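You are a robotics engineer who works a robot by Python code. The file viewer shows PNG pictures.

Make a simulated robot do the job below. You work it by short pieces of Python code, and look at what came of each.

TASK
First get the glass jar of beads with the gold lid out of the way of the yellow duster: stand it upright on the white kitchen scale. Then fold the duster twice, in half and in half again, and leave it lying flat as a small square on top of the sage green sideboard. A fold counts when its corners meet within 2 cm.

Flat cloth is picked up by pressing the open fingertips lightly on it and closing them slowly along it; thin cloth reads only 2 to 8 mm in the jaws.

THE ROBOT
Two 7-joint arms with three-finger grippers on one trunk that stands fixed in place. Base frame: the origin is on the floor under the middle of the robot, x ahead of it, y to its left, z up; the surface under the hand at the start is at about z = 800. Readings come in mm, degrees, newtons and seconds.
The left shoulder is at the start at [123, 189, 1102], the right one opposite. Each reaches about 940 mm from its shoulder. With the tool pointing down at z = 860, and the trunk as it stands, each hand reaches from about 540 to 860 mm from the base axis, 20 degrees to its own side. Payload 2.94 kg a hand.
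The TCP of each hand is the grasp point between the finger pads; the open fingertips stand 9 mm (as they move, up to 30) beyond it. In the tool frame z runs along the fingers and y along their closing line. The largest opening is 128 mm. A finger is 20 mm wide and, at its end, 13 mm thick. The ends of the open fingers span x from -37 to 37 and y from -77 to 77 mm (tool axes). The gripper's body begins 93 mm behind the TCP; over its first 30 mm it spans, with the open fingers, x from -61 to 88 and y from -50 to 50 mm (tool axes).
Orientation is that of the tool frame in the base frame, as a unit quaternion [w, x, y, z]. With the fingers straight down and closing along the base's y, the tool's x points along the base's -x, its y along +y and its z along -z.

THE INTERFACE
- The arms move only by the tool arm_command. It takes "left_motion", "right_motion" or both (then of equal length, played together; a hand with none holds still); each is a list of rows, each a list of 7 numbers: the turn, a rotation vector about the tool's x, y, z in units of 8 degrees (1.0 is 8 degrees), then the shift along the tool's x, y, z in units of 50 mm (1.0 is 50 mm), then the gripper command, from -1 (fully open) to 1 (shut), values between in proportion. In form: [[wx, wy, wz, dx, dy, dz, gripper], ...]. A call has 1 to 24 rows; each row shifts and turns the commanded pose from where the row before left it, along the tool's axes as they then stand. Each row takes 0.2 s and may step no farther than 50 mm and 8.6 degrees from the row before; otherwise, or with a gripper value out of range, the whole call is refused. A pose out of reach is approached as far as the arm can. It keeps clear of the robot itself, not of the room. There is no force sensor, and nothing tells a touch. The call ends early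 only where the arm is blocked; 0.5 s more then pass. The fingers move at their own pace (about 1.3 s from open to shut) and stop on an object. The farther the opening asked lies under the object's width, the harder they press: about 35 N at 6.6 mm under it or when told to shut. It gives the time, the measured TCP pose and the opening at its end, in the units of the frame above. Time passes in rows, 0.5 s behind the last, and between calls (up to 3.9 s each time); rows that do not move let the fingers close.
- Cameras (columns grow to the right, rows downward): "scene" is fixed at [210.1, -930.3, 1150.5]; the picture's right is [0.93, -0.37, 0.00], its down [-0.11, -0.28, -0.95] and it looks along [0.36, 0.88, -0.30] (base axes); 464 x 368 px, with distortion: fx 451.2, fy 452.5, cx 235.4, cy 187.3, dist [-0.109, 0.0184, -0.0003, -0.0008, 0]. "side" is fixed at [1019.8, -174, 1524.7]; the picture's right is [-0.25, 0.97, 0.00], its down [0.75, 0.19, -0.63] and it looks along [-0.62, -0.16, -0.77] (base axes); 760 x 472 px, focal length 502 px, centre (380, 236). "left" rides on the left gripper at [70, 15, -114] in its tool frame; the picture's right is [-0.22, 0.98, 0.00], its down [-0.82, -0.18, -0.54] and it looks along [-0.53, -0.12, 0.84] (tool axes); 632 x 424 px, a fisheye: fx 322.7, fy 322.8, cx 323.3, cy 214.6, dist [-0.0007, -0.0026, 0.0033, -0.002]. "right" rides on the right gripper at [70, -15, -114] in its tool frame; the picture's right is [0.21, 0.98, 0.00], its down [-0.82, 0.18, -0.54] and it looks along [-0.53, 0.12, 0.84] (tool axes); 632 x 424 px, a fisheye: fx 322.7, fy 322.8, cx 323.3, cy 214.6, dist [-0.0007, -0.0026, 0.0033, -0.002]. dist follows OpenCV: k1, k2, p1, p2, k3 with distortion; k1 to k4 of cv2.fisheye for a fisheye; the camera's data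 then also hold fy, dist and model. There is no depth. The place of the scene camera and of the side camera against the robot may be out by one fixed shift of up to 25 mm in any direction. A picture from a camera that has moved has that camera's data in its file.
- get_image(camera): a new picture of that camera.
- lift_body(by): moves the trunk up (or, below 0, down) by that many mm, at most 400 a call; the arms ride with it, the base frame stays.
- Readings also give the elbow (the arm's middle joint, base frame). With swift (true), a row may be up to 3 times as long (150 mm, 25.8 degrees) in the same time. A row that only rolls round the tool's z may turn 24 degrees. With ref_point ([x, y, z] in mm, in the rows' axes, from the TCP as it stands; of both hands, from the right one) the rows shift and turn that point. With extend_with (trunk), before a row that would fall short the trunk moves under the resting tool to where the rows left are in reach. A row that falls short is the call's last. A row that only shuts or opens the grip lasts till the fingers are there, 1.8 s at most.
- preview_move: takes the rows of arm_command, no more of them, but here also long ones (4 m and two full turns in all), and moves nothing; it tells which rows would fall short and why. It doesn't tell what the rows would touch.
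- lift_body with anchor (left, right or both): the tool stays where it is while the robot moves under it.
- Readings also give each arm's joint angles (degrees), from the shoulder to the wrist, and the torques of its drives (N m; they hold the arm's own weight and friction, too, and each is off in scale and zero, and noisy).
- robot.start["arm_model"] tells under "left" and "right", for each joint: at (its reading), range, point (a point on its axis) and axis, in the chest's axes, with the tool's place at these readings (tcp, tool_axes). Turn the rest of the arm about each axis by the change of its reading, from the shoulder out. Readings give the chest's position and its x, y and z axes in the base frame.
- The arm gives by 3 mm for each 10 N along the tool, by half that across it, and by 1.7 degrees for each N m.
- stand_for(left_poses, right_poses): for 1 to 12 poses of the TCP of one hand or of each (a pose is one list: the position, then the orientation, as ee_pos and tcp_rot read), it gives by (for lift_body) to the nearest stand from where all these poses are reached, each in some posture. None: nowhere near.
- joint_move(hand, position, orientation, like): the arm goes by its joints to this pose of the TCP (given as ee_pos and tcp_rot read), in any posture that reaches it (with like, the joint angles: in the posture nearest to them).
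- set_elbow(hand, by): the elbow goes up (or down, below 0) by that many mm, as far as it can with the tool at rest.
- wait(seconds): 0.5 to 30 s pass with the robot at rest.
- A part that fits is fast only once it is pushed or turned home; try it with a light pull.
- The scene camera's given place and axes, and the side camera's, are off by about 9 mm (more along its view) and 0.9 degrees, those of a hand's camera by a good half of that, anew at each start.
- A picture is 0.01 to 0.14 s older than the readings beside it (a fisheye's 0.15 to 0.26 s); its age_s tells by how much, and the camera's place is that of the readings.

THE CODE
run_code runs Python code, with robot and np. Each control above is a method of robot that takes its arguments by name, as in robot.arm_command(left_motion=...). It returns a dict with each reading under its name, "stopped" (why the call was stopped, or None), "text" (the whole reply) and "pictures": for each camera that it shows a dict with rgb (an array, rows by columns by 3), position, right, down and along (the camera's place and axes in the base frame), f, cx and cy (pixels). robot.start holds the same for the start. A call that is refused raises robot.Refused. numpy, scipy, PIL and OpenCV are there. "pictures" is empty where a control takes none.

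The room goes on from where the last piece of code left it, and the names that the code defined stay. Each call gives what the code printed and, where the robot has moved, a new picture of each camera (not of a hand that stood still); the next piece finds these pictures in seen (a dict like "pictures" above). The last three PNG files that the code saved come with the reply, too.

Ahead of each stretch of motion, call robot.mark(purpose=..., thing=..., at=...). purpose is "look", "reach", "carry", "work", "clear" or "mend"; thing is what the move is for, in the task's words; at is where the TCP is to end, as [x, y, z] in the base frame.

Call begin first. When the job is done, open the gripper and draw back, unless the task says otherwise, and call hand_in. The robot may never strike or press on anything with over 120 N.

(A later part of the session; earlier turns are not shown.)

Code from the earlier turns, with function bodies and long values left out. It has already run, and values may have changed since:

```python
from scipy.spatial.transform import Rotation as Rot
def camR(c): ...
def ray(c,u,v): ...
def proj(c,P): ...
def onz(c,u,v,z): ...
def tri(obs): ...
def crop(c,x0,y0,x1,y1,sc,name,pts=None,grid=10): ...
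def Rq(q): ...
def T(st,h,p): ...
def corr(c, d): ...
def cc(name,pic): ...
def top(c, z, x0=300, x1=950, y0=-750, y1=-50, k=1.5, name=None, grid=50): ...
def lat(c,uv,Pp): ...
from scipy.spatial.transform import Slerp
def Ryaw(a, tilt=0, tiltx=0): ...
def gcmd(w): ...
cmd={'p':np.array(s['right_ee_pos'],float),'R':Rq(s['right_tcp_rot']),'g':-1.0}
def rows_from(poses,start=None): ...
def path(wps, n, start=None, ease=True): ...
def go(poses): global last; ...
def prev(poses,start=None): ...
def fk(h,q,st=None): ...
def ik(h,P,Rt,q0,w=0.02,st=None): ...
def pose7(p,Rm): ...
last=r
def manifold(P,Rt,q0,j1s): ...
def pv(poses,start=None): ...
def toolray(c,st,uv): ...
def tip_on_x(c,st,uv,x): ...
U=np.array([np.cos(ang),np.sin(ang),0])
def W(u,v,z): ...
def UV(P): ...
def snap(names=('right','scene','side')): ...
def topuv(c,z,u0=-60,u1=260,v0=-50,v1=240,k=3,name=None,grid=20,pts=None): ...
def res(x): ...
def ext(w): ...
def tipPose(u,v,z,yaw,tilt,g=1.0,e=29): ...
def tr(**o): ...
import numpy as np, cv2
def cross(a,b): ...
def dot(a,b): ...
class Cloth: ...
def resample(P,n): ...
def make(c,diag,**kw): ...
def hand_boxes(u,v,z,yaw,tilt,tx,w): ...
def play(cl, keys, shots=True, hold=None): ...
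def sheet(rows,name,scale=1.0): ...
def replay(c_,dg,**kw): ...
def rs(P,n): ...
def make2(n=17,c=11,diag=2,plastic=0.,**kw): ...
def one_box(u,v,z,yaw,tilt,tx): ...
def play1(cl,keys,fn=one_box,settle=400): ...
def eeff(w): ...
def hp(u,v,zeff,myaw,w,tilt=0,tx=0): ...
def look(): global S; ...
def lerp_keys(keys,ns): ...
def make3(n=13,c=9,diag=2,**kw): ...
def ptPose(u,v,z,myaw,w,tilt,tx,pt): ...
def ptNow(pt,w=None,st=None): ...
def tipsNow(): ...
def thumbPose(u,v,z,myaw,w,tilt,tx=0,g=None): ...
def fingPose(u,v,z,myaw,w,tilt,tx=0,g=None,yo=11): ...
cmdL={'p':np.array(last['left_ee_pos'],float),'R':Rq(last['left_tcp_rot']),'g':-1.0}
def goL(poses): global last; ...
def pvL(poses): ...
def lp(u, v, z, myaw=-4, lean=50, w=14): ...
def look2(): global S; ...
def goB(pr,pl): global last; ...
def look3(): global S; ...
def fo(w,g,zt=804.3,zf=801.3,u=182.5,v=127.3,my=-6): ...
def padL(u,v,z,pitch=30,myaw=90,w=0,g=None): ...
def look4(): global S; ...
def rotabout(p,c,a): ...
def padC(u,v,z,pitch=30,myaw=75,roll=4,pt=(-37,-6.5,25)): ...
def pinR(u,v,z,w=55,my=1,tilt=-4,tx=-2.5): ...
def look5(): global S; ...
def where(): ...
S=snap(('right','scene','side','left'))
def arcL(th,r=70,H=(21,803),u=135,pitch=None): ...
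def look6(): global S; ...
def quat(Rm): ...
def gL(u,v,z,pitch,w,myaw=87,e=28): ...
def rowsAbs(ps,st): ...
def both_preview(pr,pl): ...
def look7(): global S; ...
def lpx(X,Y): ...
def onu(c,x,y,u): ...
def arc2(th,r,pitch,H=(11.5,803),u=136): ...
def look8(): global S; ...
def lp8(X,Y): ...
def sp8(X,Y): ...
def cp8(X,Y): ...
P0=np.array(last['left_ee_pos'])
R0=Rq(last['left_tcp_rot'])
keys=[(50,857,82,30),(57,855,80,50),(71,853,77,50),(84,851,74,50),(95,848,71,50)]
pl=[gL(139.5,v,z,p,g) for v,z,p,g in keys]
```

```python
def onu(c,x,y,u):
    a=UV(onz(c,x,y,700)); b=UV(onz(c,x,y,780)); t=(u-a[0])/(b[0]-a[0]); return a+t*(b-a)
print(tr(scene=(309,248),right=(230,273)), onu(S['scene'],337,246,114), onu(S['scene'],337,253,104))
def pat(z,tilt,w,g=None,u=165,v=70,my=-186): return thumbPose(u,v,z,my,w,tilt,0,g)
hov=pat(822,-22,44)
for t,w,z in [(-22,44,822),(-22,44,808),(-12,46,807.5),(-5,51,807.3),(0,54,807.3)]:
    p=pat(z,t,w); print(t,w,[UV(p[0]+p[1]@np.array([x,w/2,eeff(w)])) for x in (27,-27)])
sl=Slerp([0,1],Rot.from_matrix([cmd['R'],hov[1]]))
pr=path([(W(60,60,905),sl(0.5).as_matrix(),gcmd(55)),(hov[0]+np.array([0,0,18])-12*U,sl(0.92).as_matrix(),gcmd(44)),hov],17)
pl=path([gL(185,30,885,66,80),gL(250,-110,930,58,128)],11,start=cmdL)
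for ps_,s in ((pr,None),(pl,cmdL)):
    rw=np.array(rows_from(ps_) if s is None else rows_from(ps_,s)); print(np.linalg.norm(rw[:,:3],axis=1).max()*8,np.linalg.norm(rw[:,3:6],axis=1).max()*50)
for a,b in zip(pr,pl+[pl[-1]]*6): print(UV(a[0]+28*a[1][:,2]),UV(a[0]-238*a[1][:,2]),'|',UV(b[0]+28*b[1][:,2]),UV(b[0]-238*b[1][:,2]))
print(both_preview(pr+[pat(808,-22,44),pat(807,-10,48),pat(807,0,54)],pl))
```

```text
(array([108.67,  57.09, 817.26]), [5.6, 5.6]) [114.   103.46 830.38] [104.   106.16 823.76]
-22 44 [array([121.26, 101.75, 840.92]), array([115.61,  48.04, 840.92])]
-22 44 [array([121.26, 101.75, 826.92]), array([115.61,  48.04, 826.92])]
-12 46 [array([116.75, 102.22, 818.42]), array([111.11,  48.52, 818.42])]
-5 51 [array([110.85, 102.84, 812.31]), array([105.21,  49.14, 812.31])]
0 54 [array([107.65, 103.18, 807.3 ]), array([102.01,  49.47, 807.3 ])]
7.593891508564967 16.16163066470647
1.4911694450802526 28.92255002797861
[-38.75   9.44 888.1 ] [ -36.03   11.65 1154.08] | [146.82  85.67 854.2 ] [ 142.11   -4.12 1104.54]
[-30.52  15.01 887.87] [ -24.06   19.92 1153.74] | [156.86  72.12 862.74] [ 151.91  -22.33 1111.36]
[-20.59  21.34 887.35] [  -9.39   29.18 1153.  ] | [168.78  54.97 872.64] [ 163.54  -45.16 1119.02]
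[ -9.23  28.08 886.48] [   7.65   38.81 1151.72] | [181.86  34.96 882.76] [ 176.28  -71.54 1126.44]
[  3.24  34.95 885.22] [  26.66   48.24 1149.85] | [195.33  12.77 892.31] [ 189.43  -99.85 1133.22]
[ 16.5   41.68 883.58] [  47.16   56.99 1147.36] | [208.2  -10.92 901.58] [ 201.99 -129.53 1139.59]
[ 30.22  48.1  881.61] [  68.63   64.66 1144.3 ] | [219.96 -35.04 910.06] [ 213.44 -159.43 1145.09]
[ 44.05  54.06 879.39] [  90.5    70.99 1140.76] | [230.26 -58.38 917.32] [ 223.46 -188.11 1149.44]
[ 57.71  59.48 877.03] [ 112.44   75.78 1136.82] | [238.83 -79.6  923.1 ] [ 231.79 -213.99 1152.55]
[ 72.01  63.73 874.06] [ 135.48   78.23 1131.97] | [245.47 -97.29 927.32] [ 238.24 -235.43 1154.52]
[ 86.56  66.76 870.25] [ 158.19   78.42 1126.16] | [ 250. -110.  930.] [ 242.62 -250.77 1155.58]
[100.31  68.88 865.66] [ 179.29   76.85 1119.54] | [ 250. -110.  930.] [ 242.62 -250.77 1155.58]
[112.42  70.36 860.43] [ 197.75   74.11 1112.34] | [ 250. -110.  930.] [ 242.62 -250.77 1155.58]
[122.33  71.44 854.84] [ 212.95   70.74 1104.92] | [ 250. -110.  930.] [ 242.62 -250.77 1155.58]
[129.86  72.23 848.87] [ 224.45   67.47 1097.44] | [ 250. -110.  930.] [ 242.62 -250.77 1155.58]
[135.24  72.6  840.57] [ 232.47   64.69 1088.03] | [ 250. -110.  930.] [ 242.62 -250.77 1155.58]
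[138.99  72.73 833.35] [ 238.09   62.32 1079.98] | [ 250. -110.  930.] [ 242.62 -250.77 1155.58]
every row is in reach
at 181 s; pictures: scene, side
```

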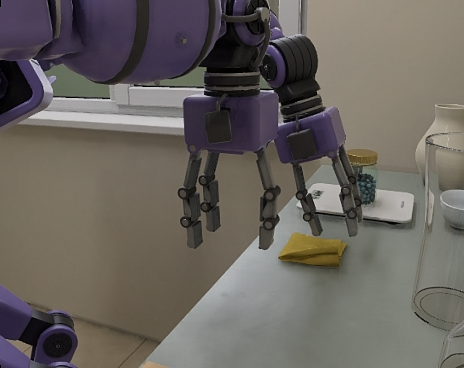

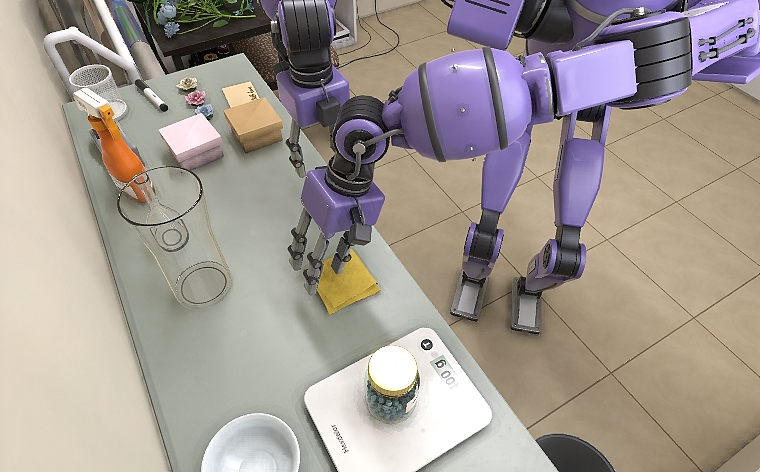

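```python
def pat(z,tilt,w,g=None,u=165,v=65.5,my=-186): return thumbPose(u,v,z,my,w,tilt,0,g)
hov=pat(822,-22,44)
pr=path([(W(60,57,905),sl(0.5).as_matrix(),gcmd(55)),(hov[0]+np.array([0,0,18])-12*U,sl(0.92).as_matrix(),gcmd(44)),hov],17)
robot.mark(purpose='reach',thing='yellow duster',at=list(map(float,hov[0])))
goB(pr,pl)
def look9():
    global S
    S=snap(('right','scene','side','left'))
    crop(S['side'],285,225,400,325,9,'a.png'); crop(S['scene'],265,205,365,275,11,'b.png')
    crop(S['right'],170,70,470,290,4,'c.png')
look9()
```

```text
t 185.2 R err [-0.17 -1.   -0.01] [-0.04  0.03 -0.21] w 44.6 | L err [ 0.45 -1.56  0.65] w 127.7 stopped None
  jR [-43.3, 142.6, 63.4, 83.6, 105.7, -88.7, -106.3] jL [152.7, 49.0, -104.3, 122.2, 77.8, -48.4, -20.4]
at 185 s; pictures: scene, right, left, side, a.png, b.png, c.png
```

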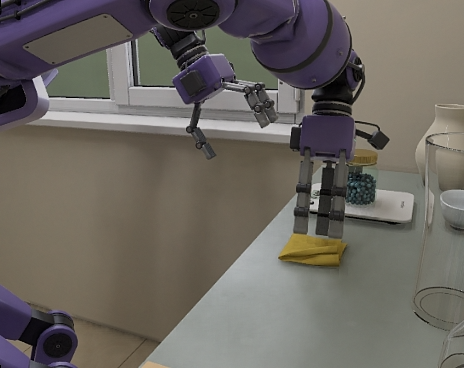

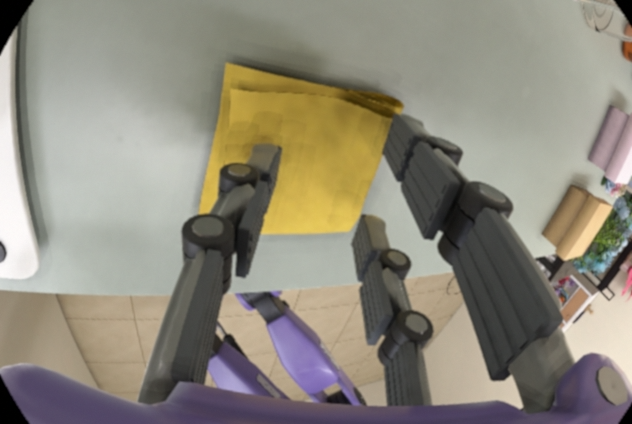

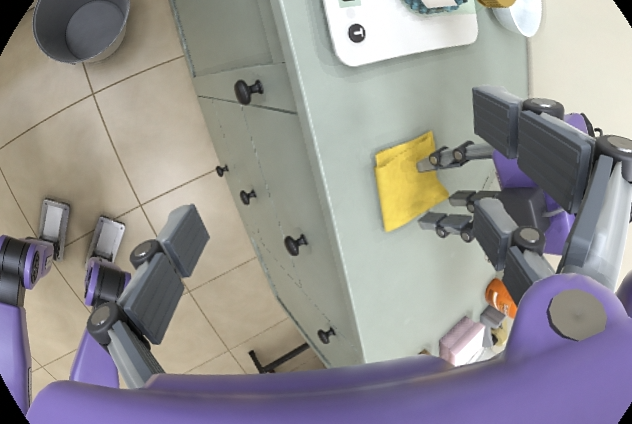

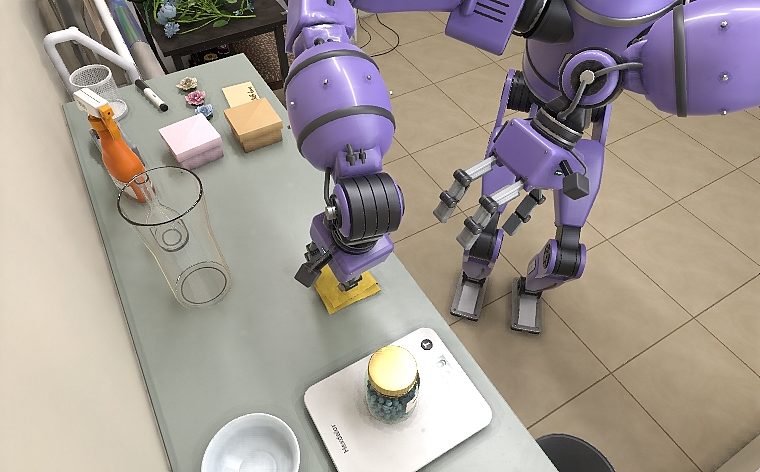

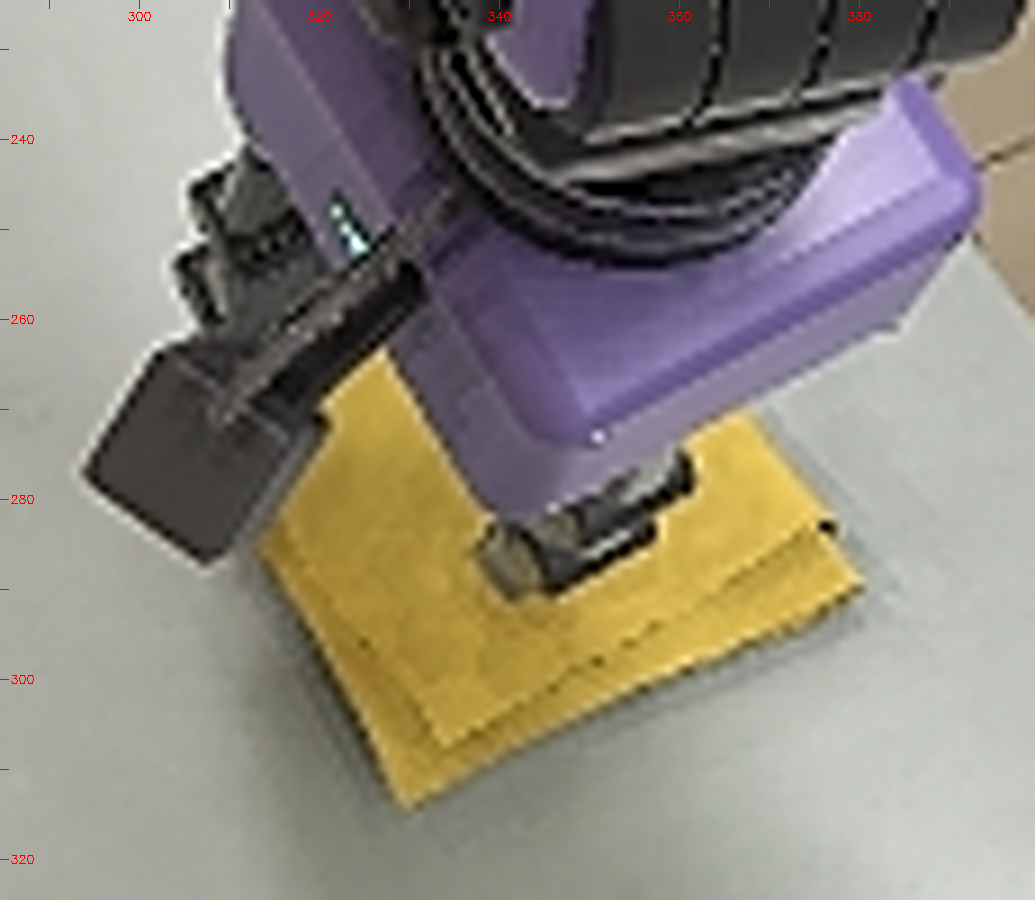

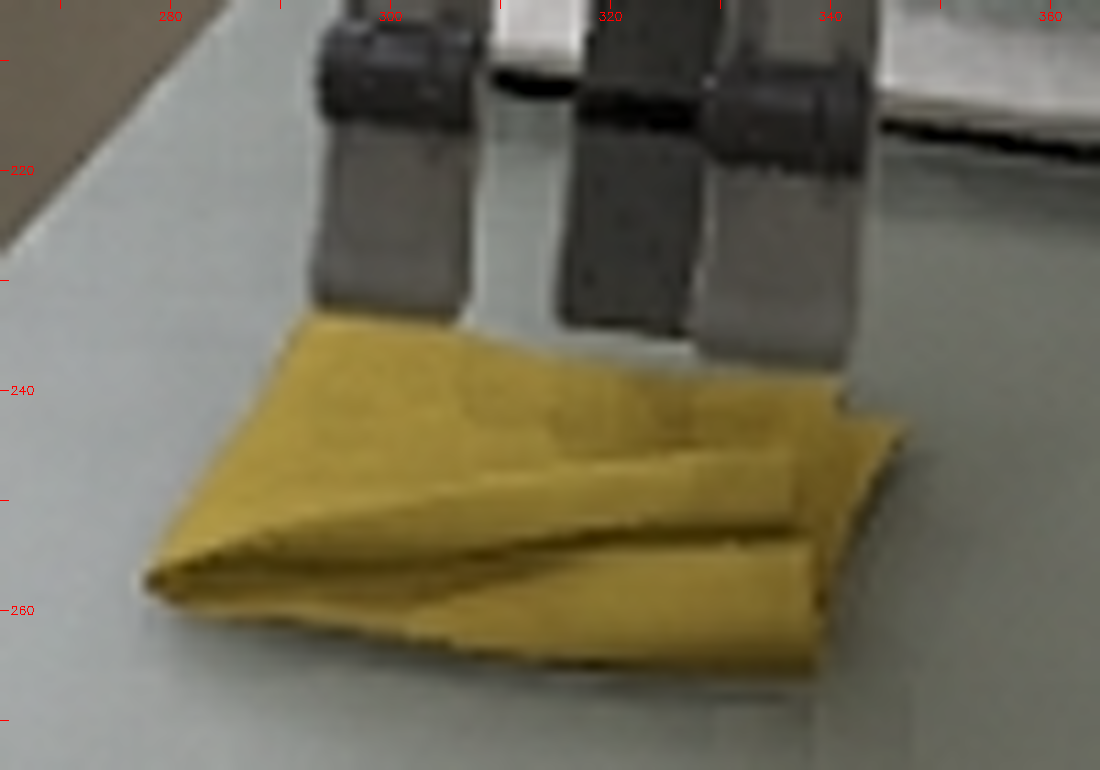

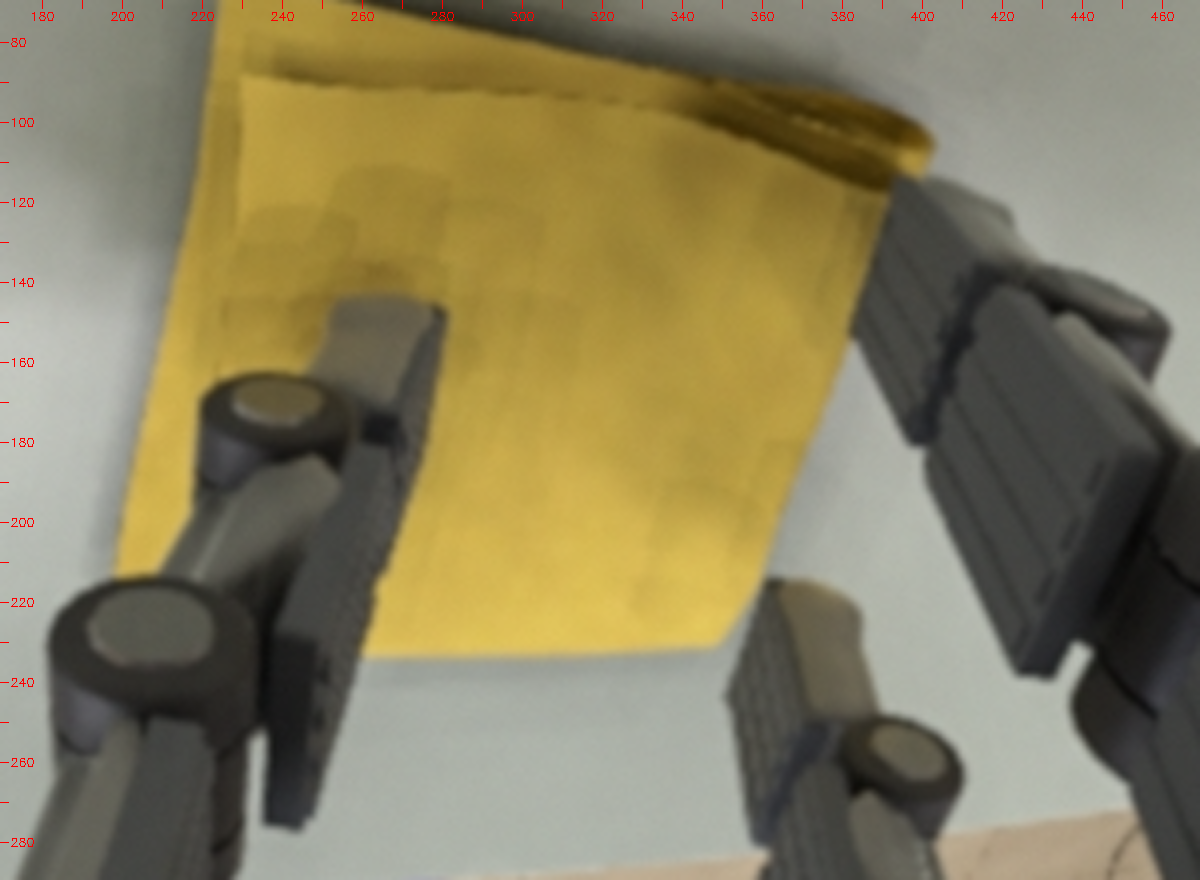

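```python
print('upper top',tr(scene=(336.3,245.2),right=(388,117)))
print('lower top',tr(scene=(338,254),right=(398,113)))
print('lower apex',tr(scene=(338.5,262),right=(403,105)))
print('A',tr(side=(329.7,314.4),right=(226.5,62.5)),'B',tr(side=(334,307.7),right=(229.8,88.3)))
print('crease tube',tr(scene=(277.5,257.2),right=(350,231)))
crop(S['right'],210,50,420,140,6,'a.png')
crop(S['left'],360,115,470,245,8,'b.png')
tipsNow()
```

```text
upper top (array([115.43, 102.39, 830.74]), [0.4, 0.4])
lower top (array([104.47, 106.21, 822.45]), [1.5, 1.5])
lower apex (array([ 96.12, 109.67, 813.66]), [1.2, 1.2])
A (array([188.88, 104.94, 800.17]), [0.0, 0.0]) B (array([185.79,  95.09, 808.73]), [0.2, 0.2])
crease tube (array([ 88.82,  17.44, 806.7 ]), [0.0, 0.0])
thumb [164.45  66.   821.9 ]
f+x [114.29  98.64 843.49]
f-x [108.45  44.95 843.53]
at 185 s; pictures: a.png, b.png
```

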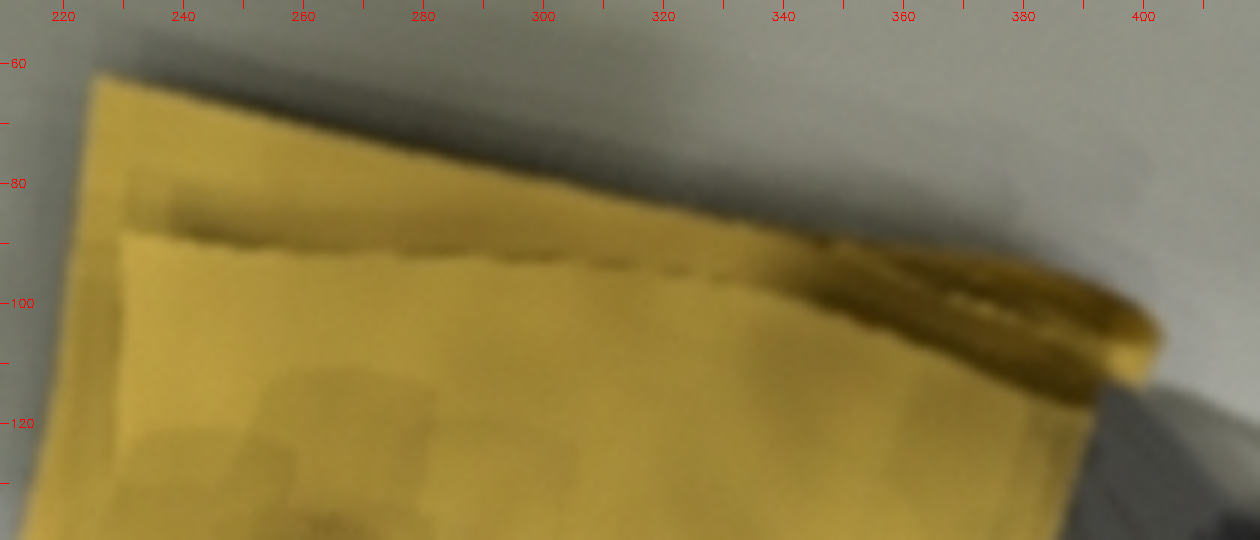

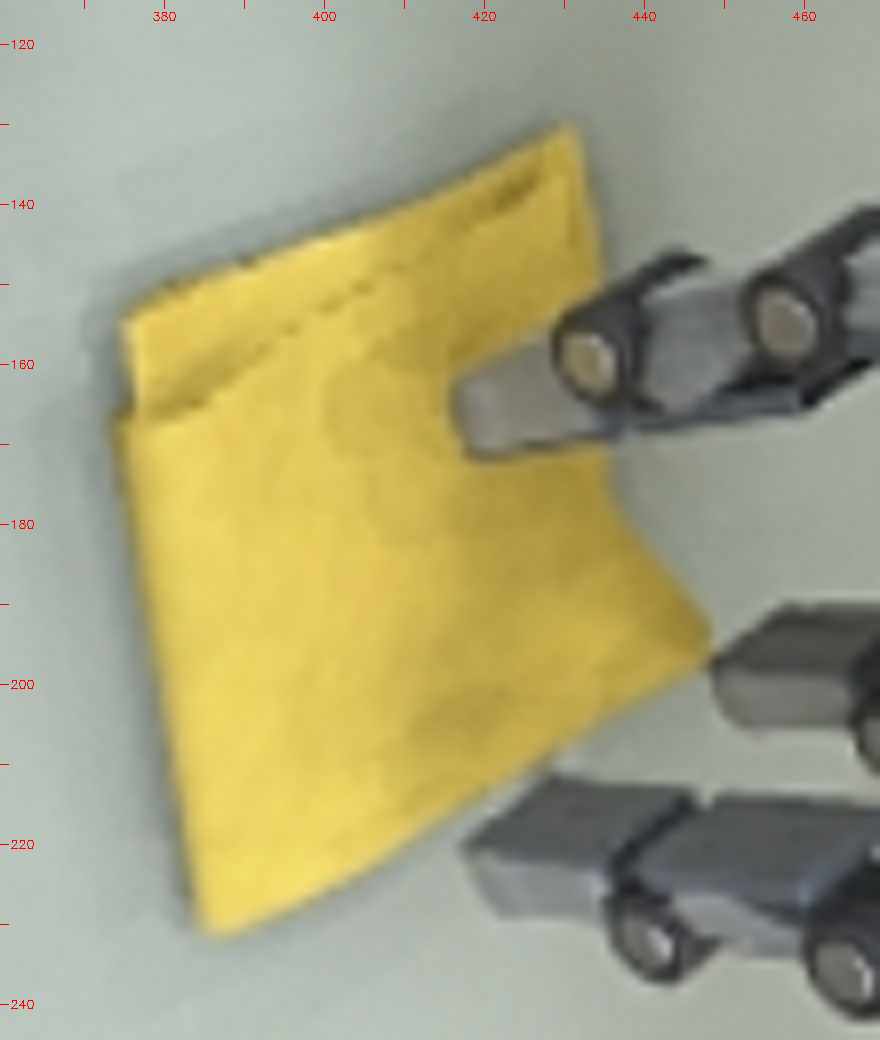

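```python
ps=[pat(814,-22,44),pat(809,-22,44),pat(808.3,-17,44,49),pat(808,-11,48,49),pat(807.6,-7,49,49)]
robot.mark(purpose='work',thing='yellow duster',at=list(map(float,ps[-1][0])))
go(ps); look9(); crop(S['right'],190,40,450,240,4,'c.png'); tipsNow()
```

```text
t 186.7 pos [572.3, -353.4, 840.4] err [-0.43 -0.72  0.79] rot err [ 0.11 -0.12  0.14] w 49.3 stopped None
  joints [-45.4, 131.3, 66.4, 92.6, 104.4, -75.2, -107.0] tq [15.52, -1.63, 11.19, -2.17, 0.07, -0.3, -0.05] elbow [303.1, -469.9, 1191.5] chest [73.3, 0.3, 1096.0]
thumb [164.4   65.73 808.44]
f+x [105.62  98.9  815.87]
f-x [100.13  45.18 815.97]
at 187 s; pictures: scene, right, side, a.png, b.png, c.png
```

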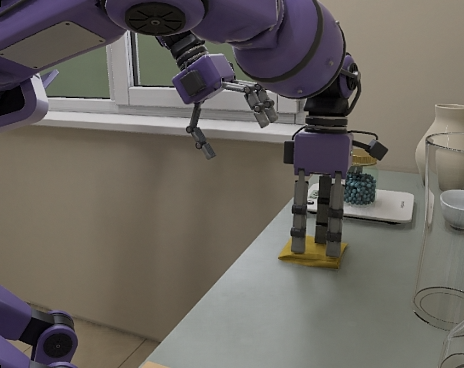

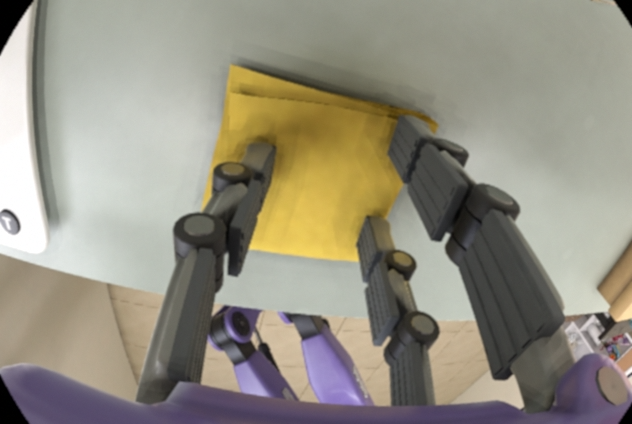

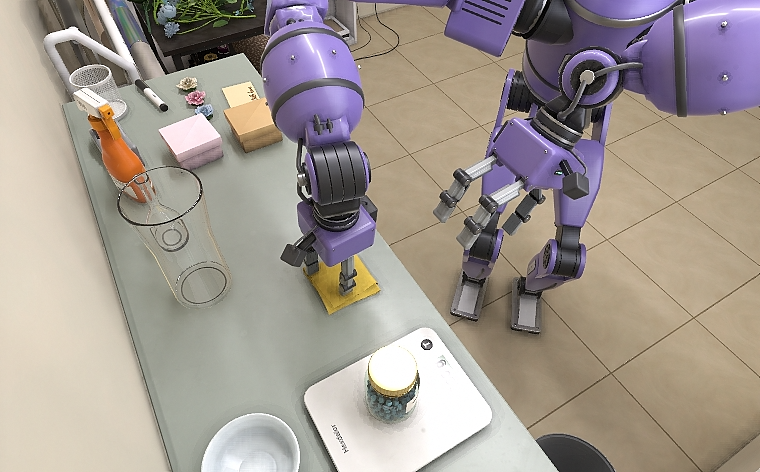

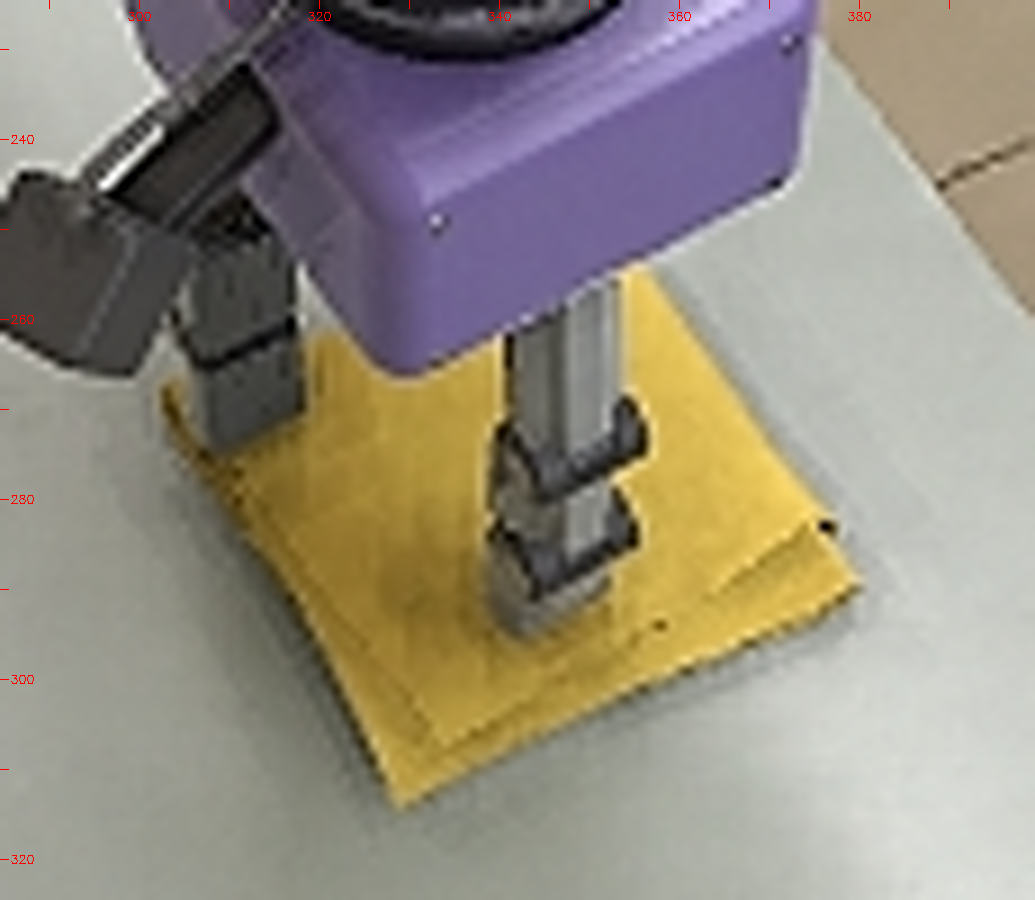

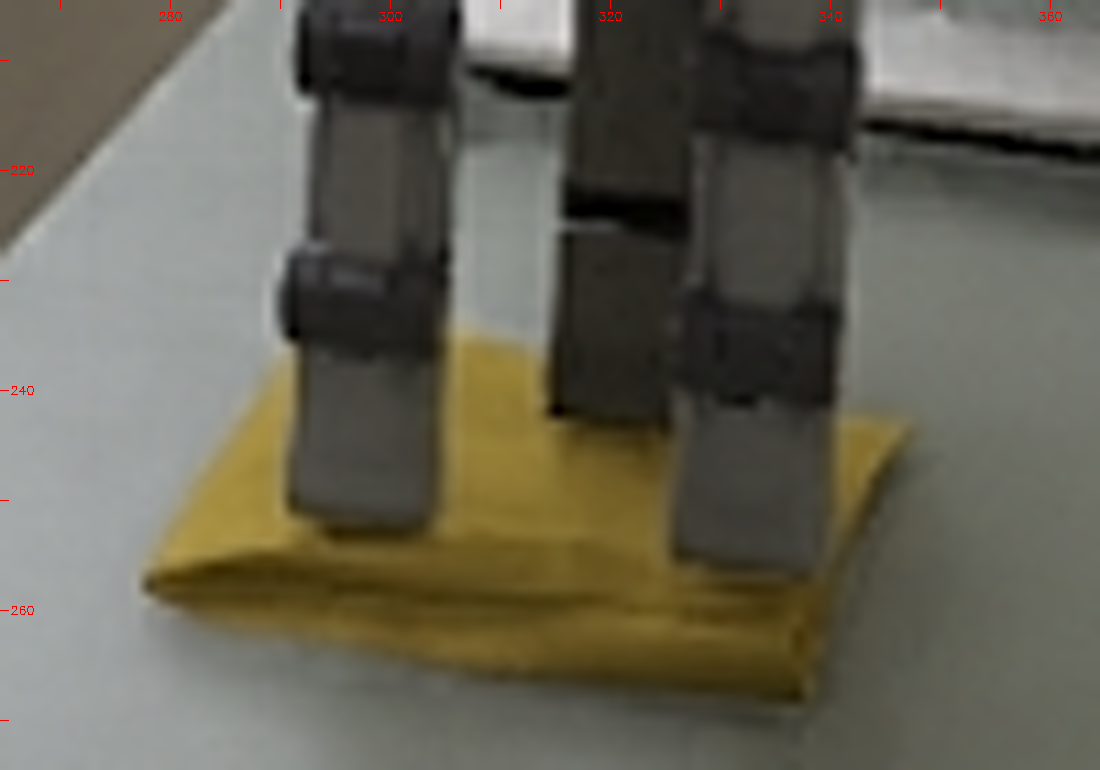

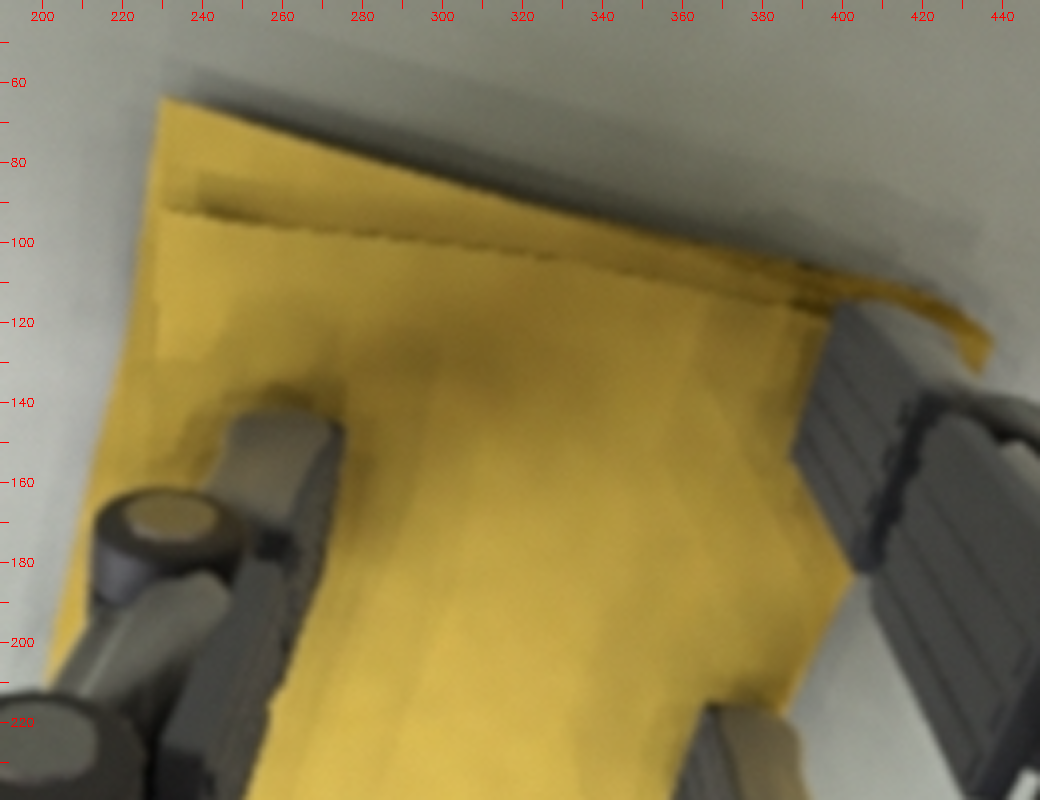

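```python
ps=[pat(807.5,-4.5,49,53),pat(807.3,-2,52,53),pat(807.2,0.3,53,53),pat(807.2,0.5,53,53),pat(807.2,0.5,53,53)]
robot.mark(purpose='work',thing='yellow duster',at=list(map(float,ps[-1][0])))
go(ps); look9(); crop(S['right'],190,40,460,240,4,'c.png'); tipsNow()
```

```text
t 187.8 pos [569.4, -355.7, 835.7] err [0.57 1.46 0.64] rot err [-0.2   0.13  0.11] w 53.1 stopped None
  joints [-46.2, 126.0, 66.8, 96.4, 104.6, -68.5, -108.7] tq [12.92, -0.38, 10.64, -2.27, 0.02, 0.01, -0.11] elbow [281.4, -489.0, 1186.5] chest [73.2, 0.3, 1096.0]
thumb [166.38  64.95 807.73]
f+x [103.4   98.59 807.46]
f-x [ 97.86  44.87 807.33]
at 188 s; pictures: scene, right, side, a.png, b.png, c.png
```

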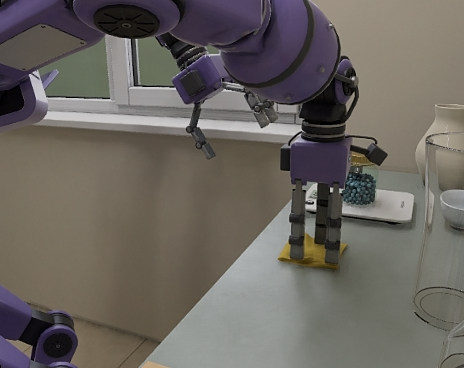

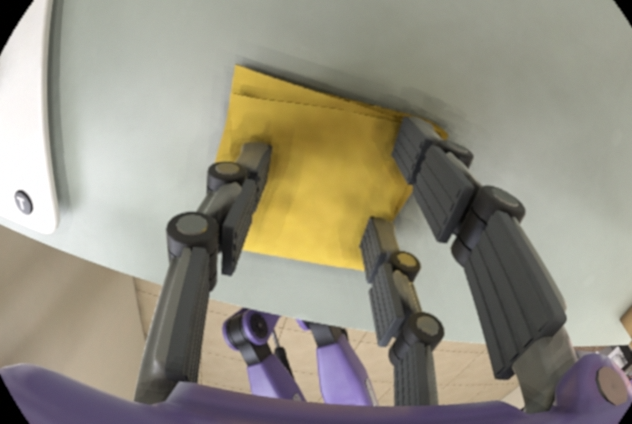

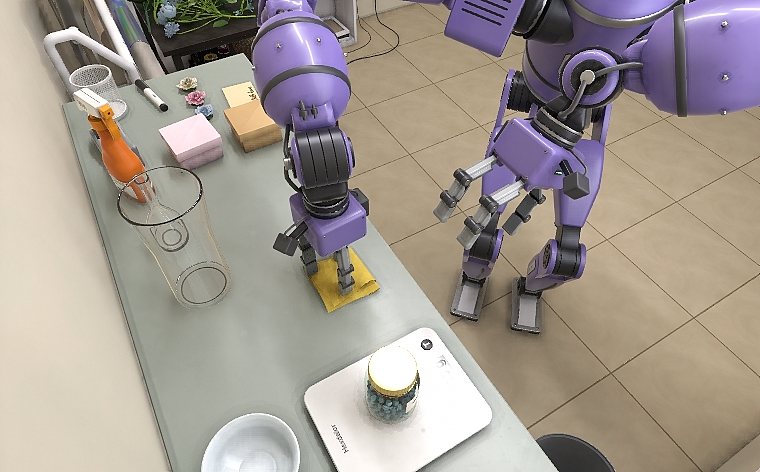

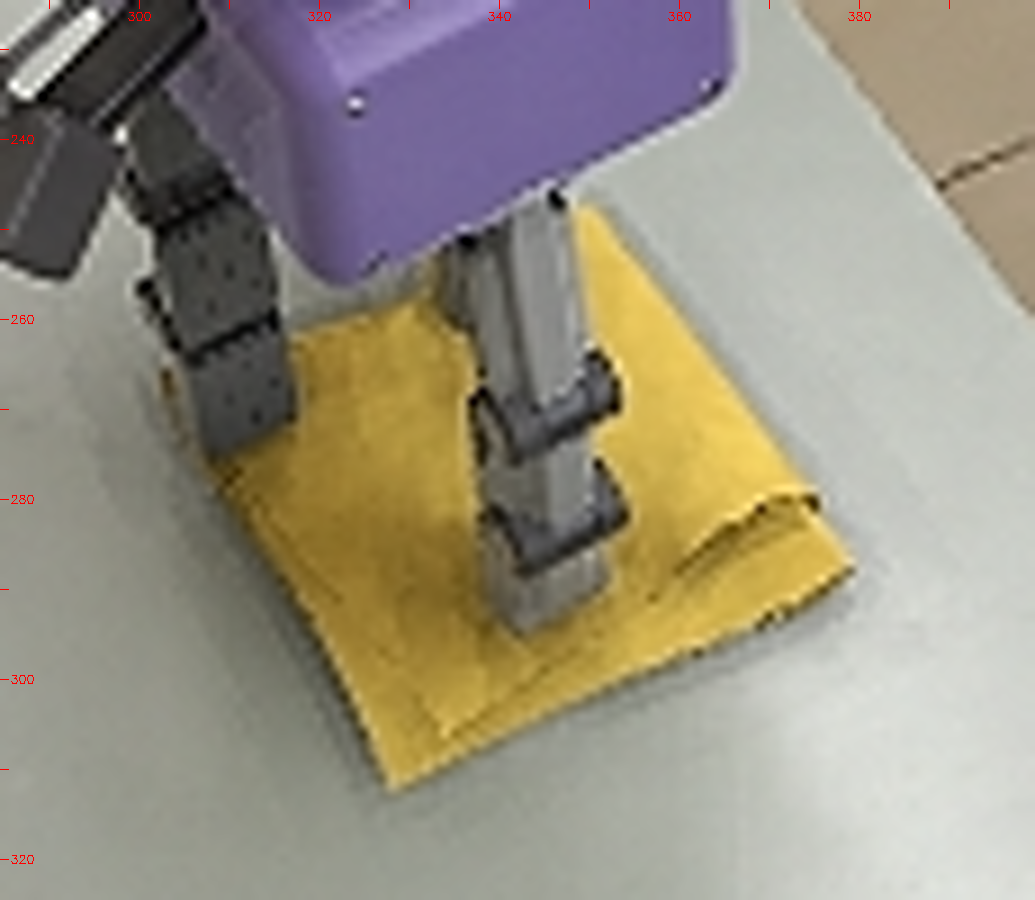

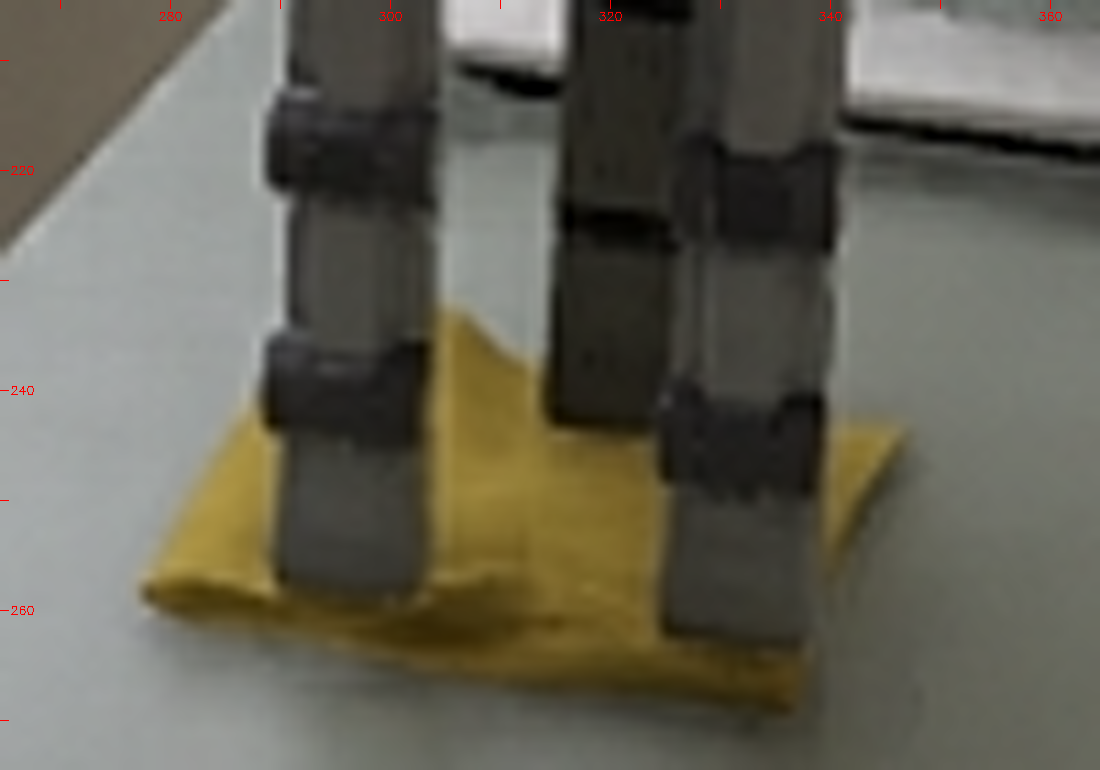

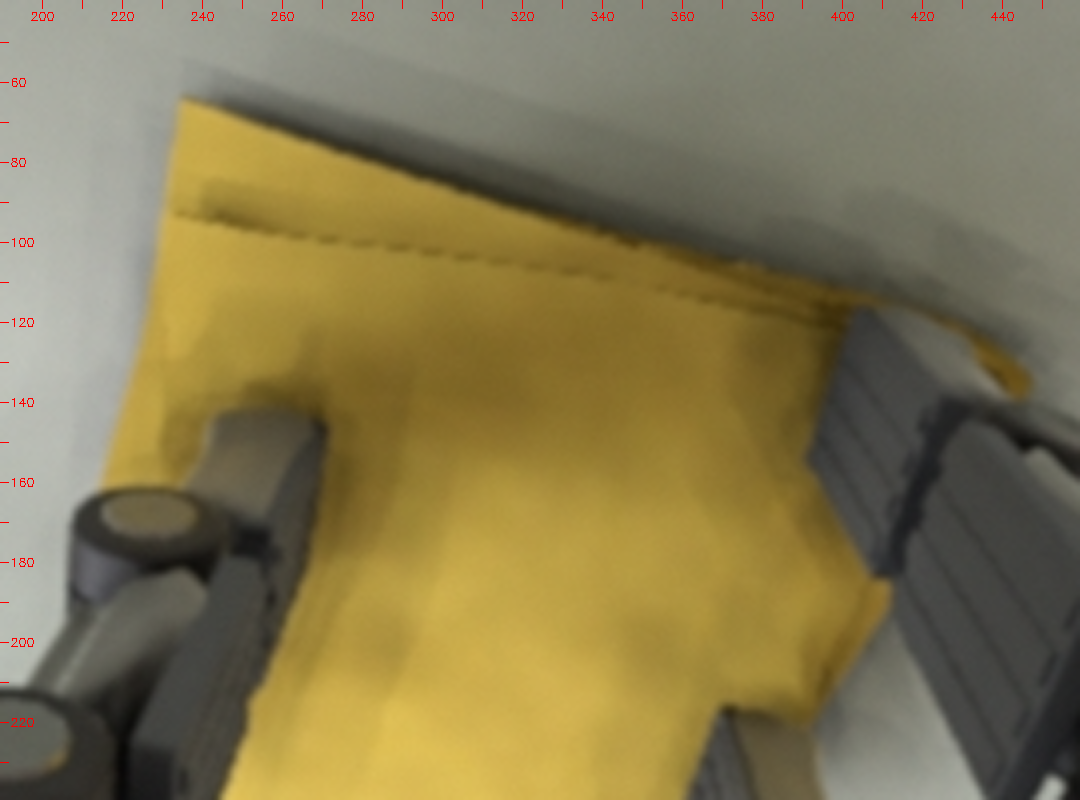

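```python
p0=cmd['p'].copy()
ps=[(p0+np.array([0,0,dz]),cmd['R'],g) for dz,g in ((4,cmd['g']),(13,cmd['g']),(27,gcmd(75)),(40,gcmd(100)),(48,gcmd(120)))]
robot.mark(purpose='clear',thing='yellow duster',at=list(map(float,ps[-1][0])))
go(ps); look9(); crop(S['right'],200,40,460,260,4,'c.png')
```

```text
t 189.3 pos [568.3, -356.3, 884.3] err [-0.53  0.86  1.24] rot err [-0.02  0.31  0.07] w 119.3 stopped None
  joints [-40.9, 124.0, 68.2, 96.7, 106.2, -74.9, -109.1] tq [13.77, 0.29, 11.11, -2.06, -0.13, -0.19, 0.02] elbow [266.1, -491.7, 1199.1] chest [73.3, 0.1, 1096.0]
at 189 s; pictures: scene, right, side, a.png, b.png, c.png
```

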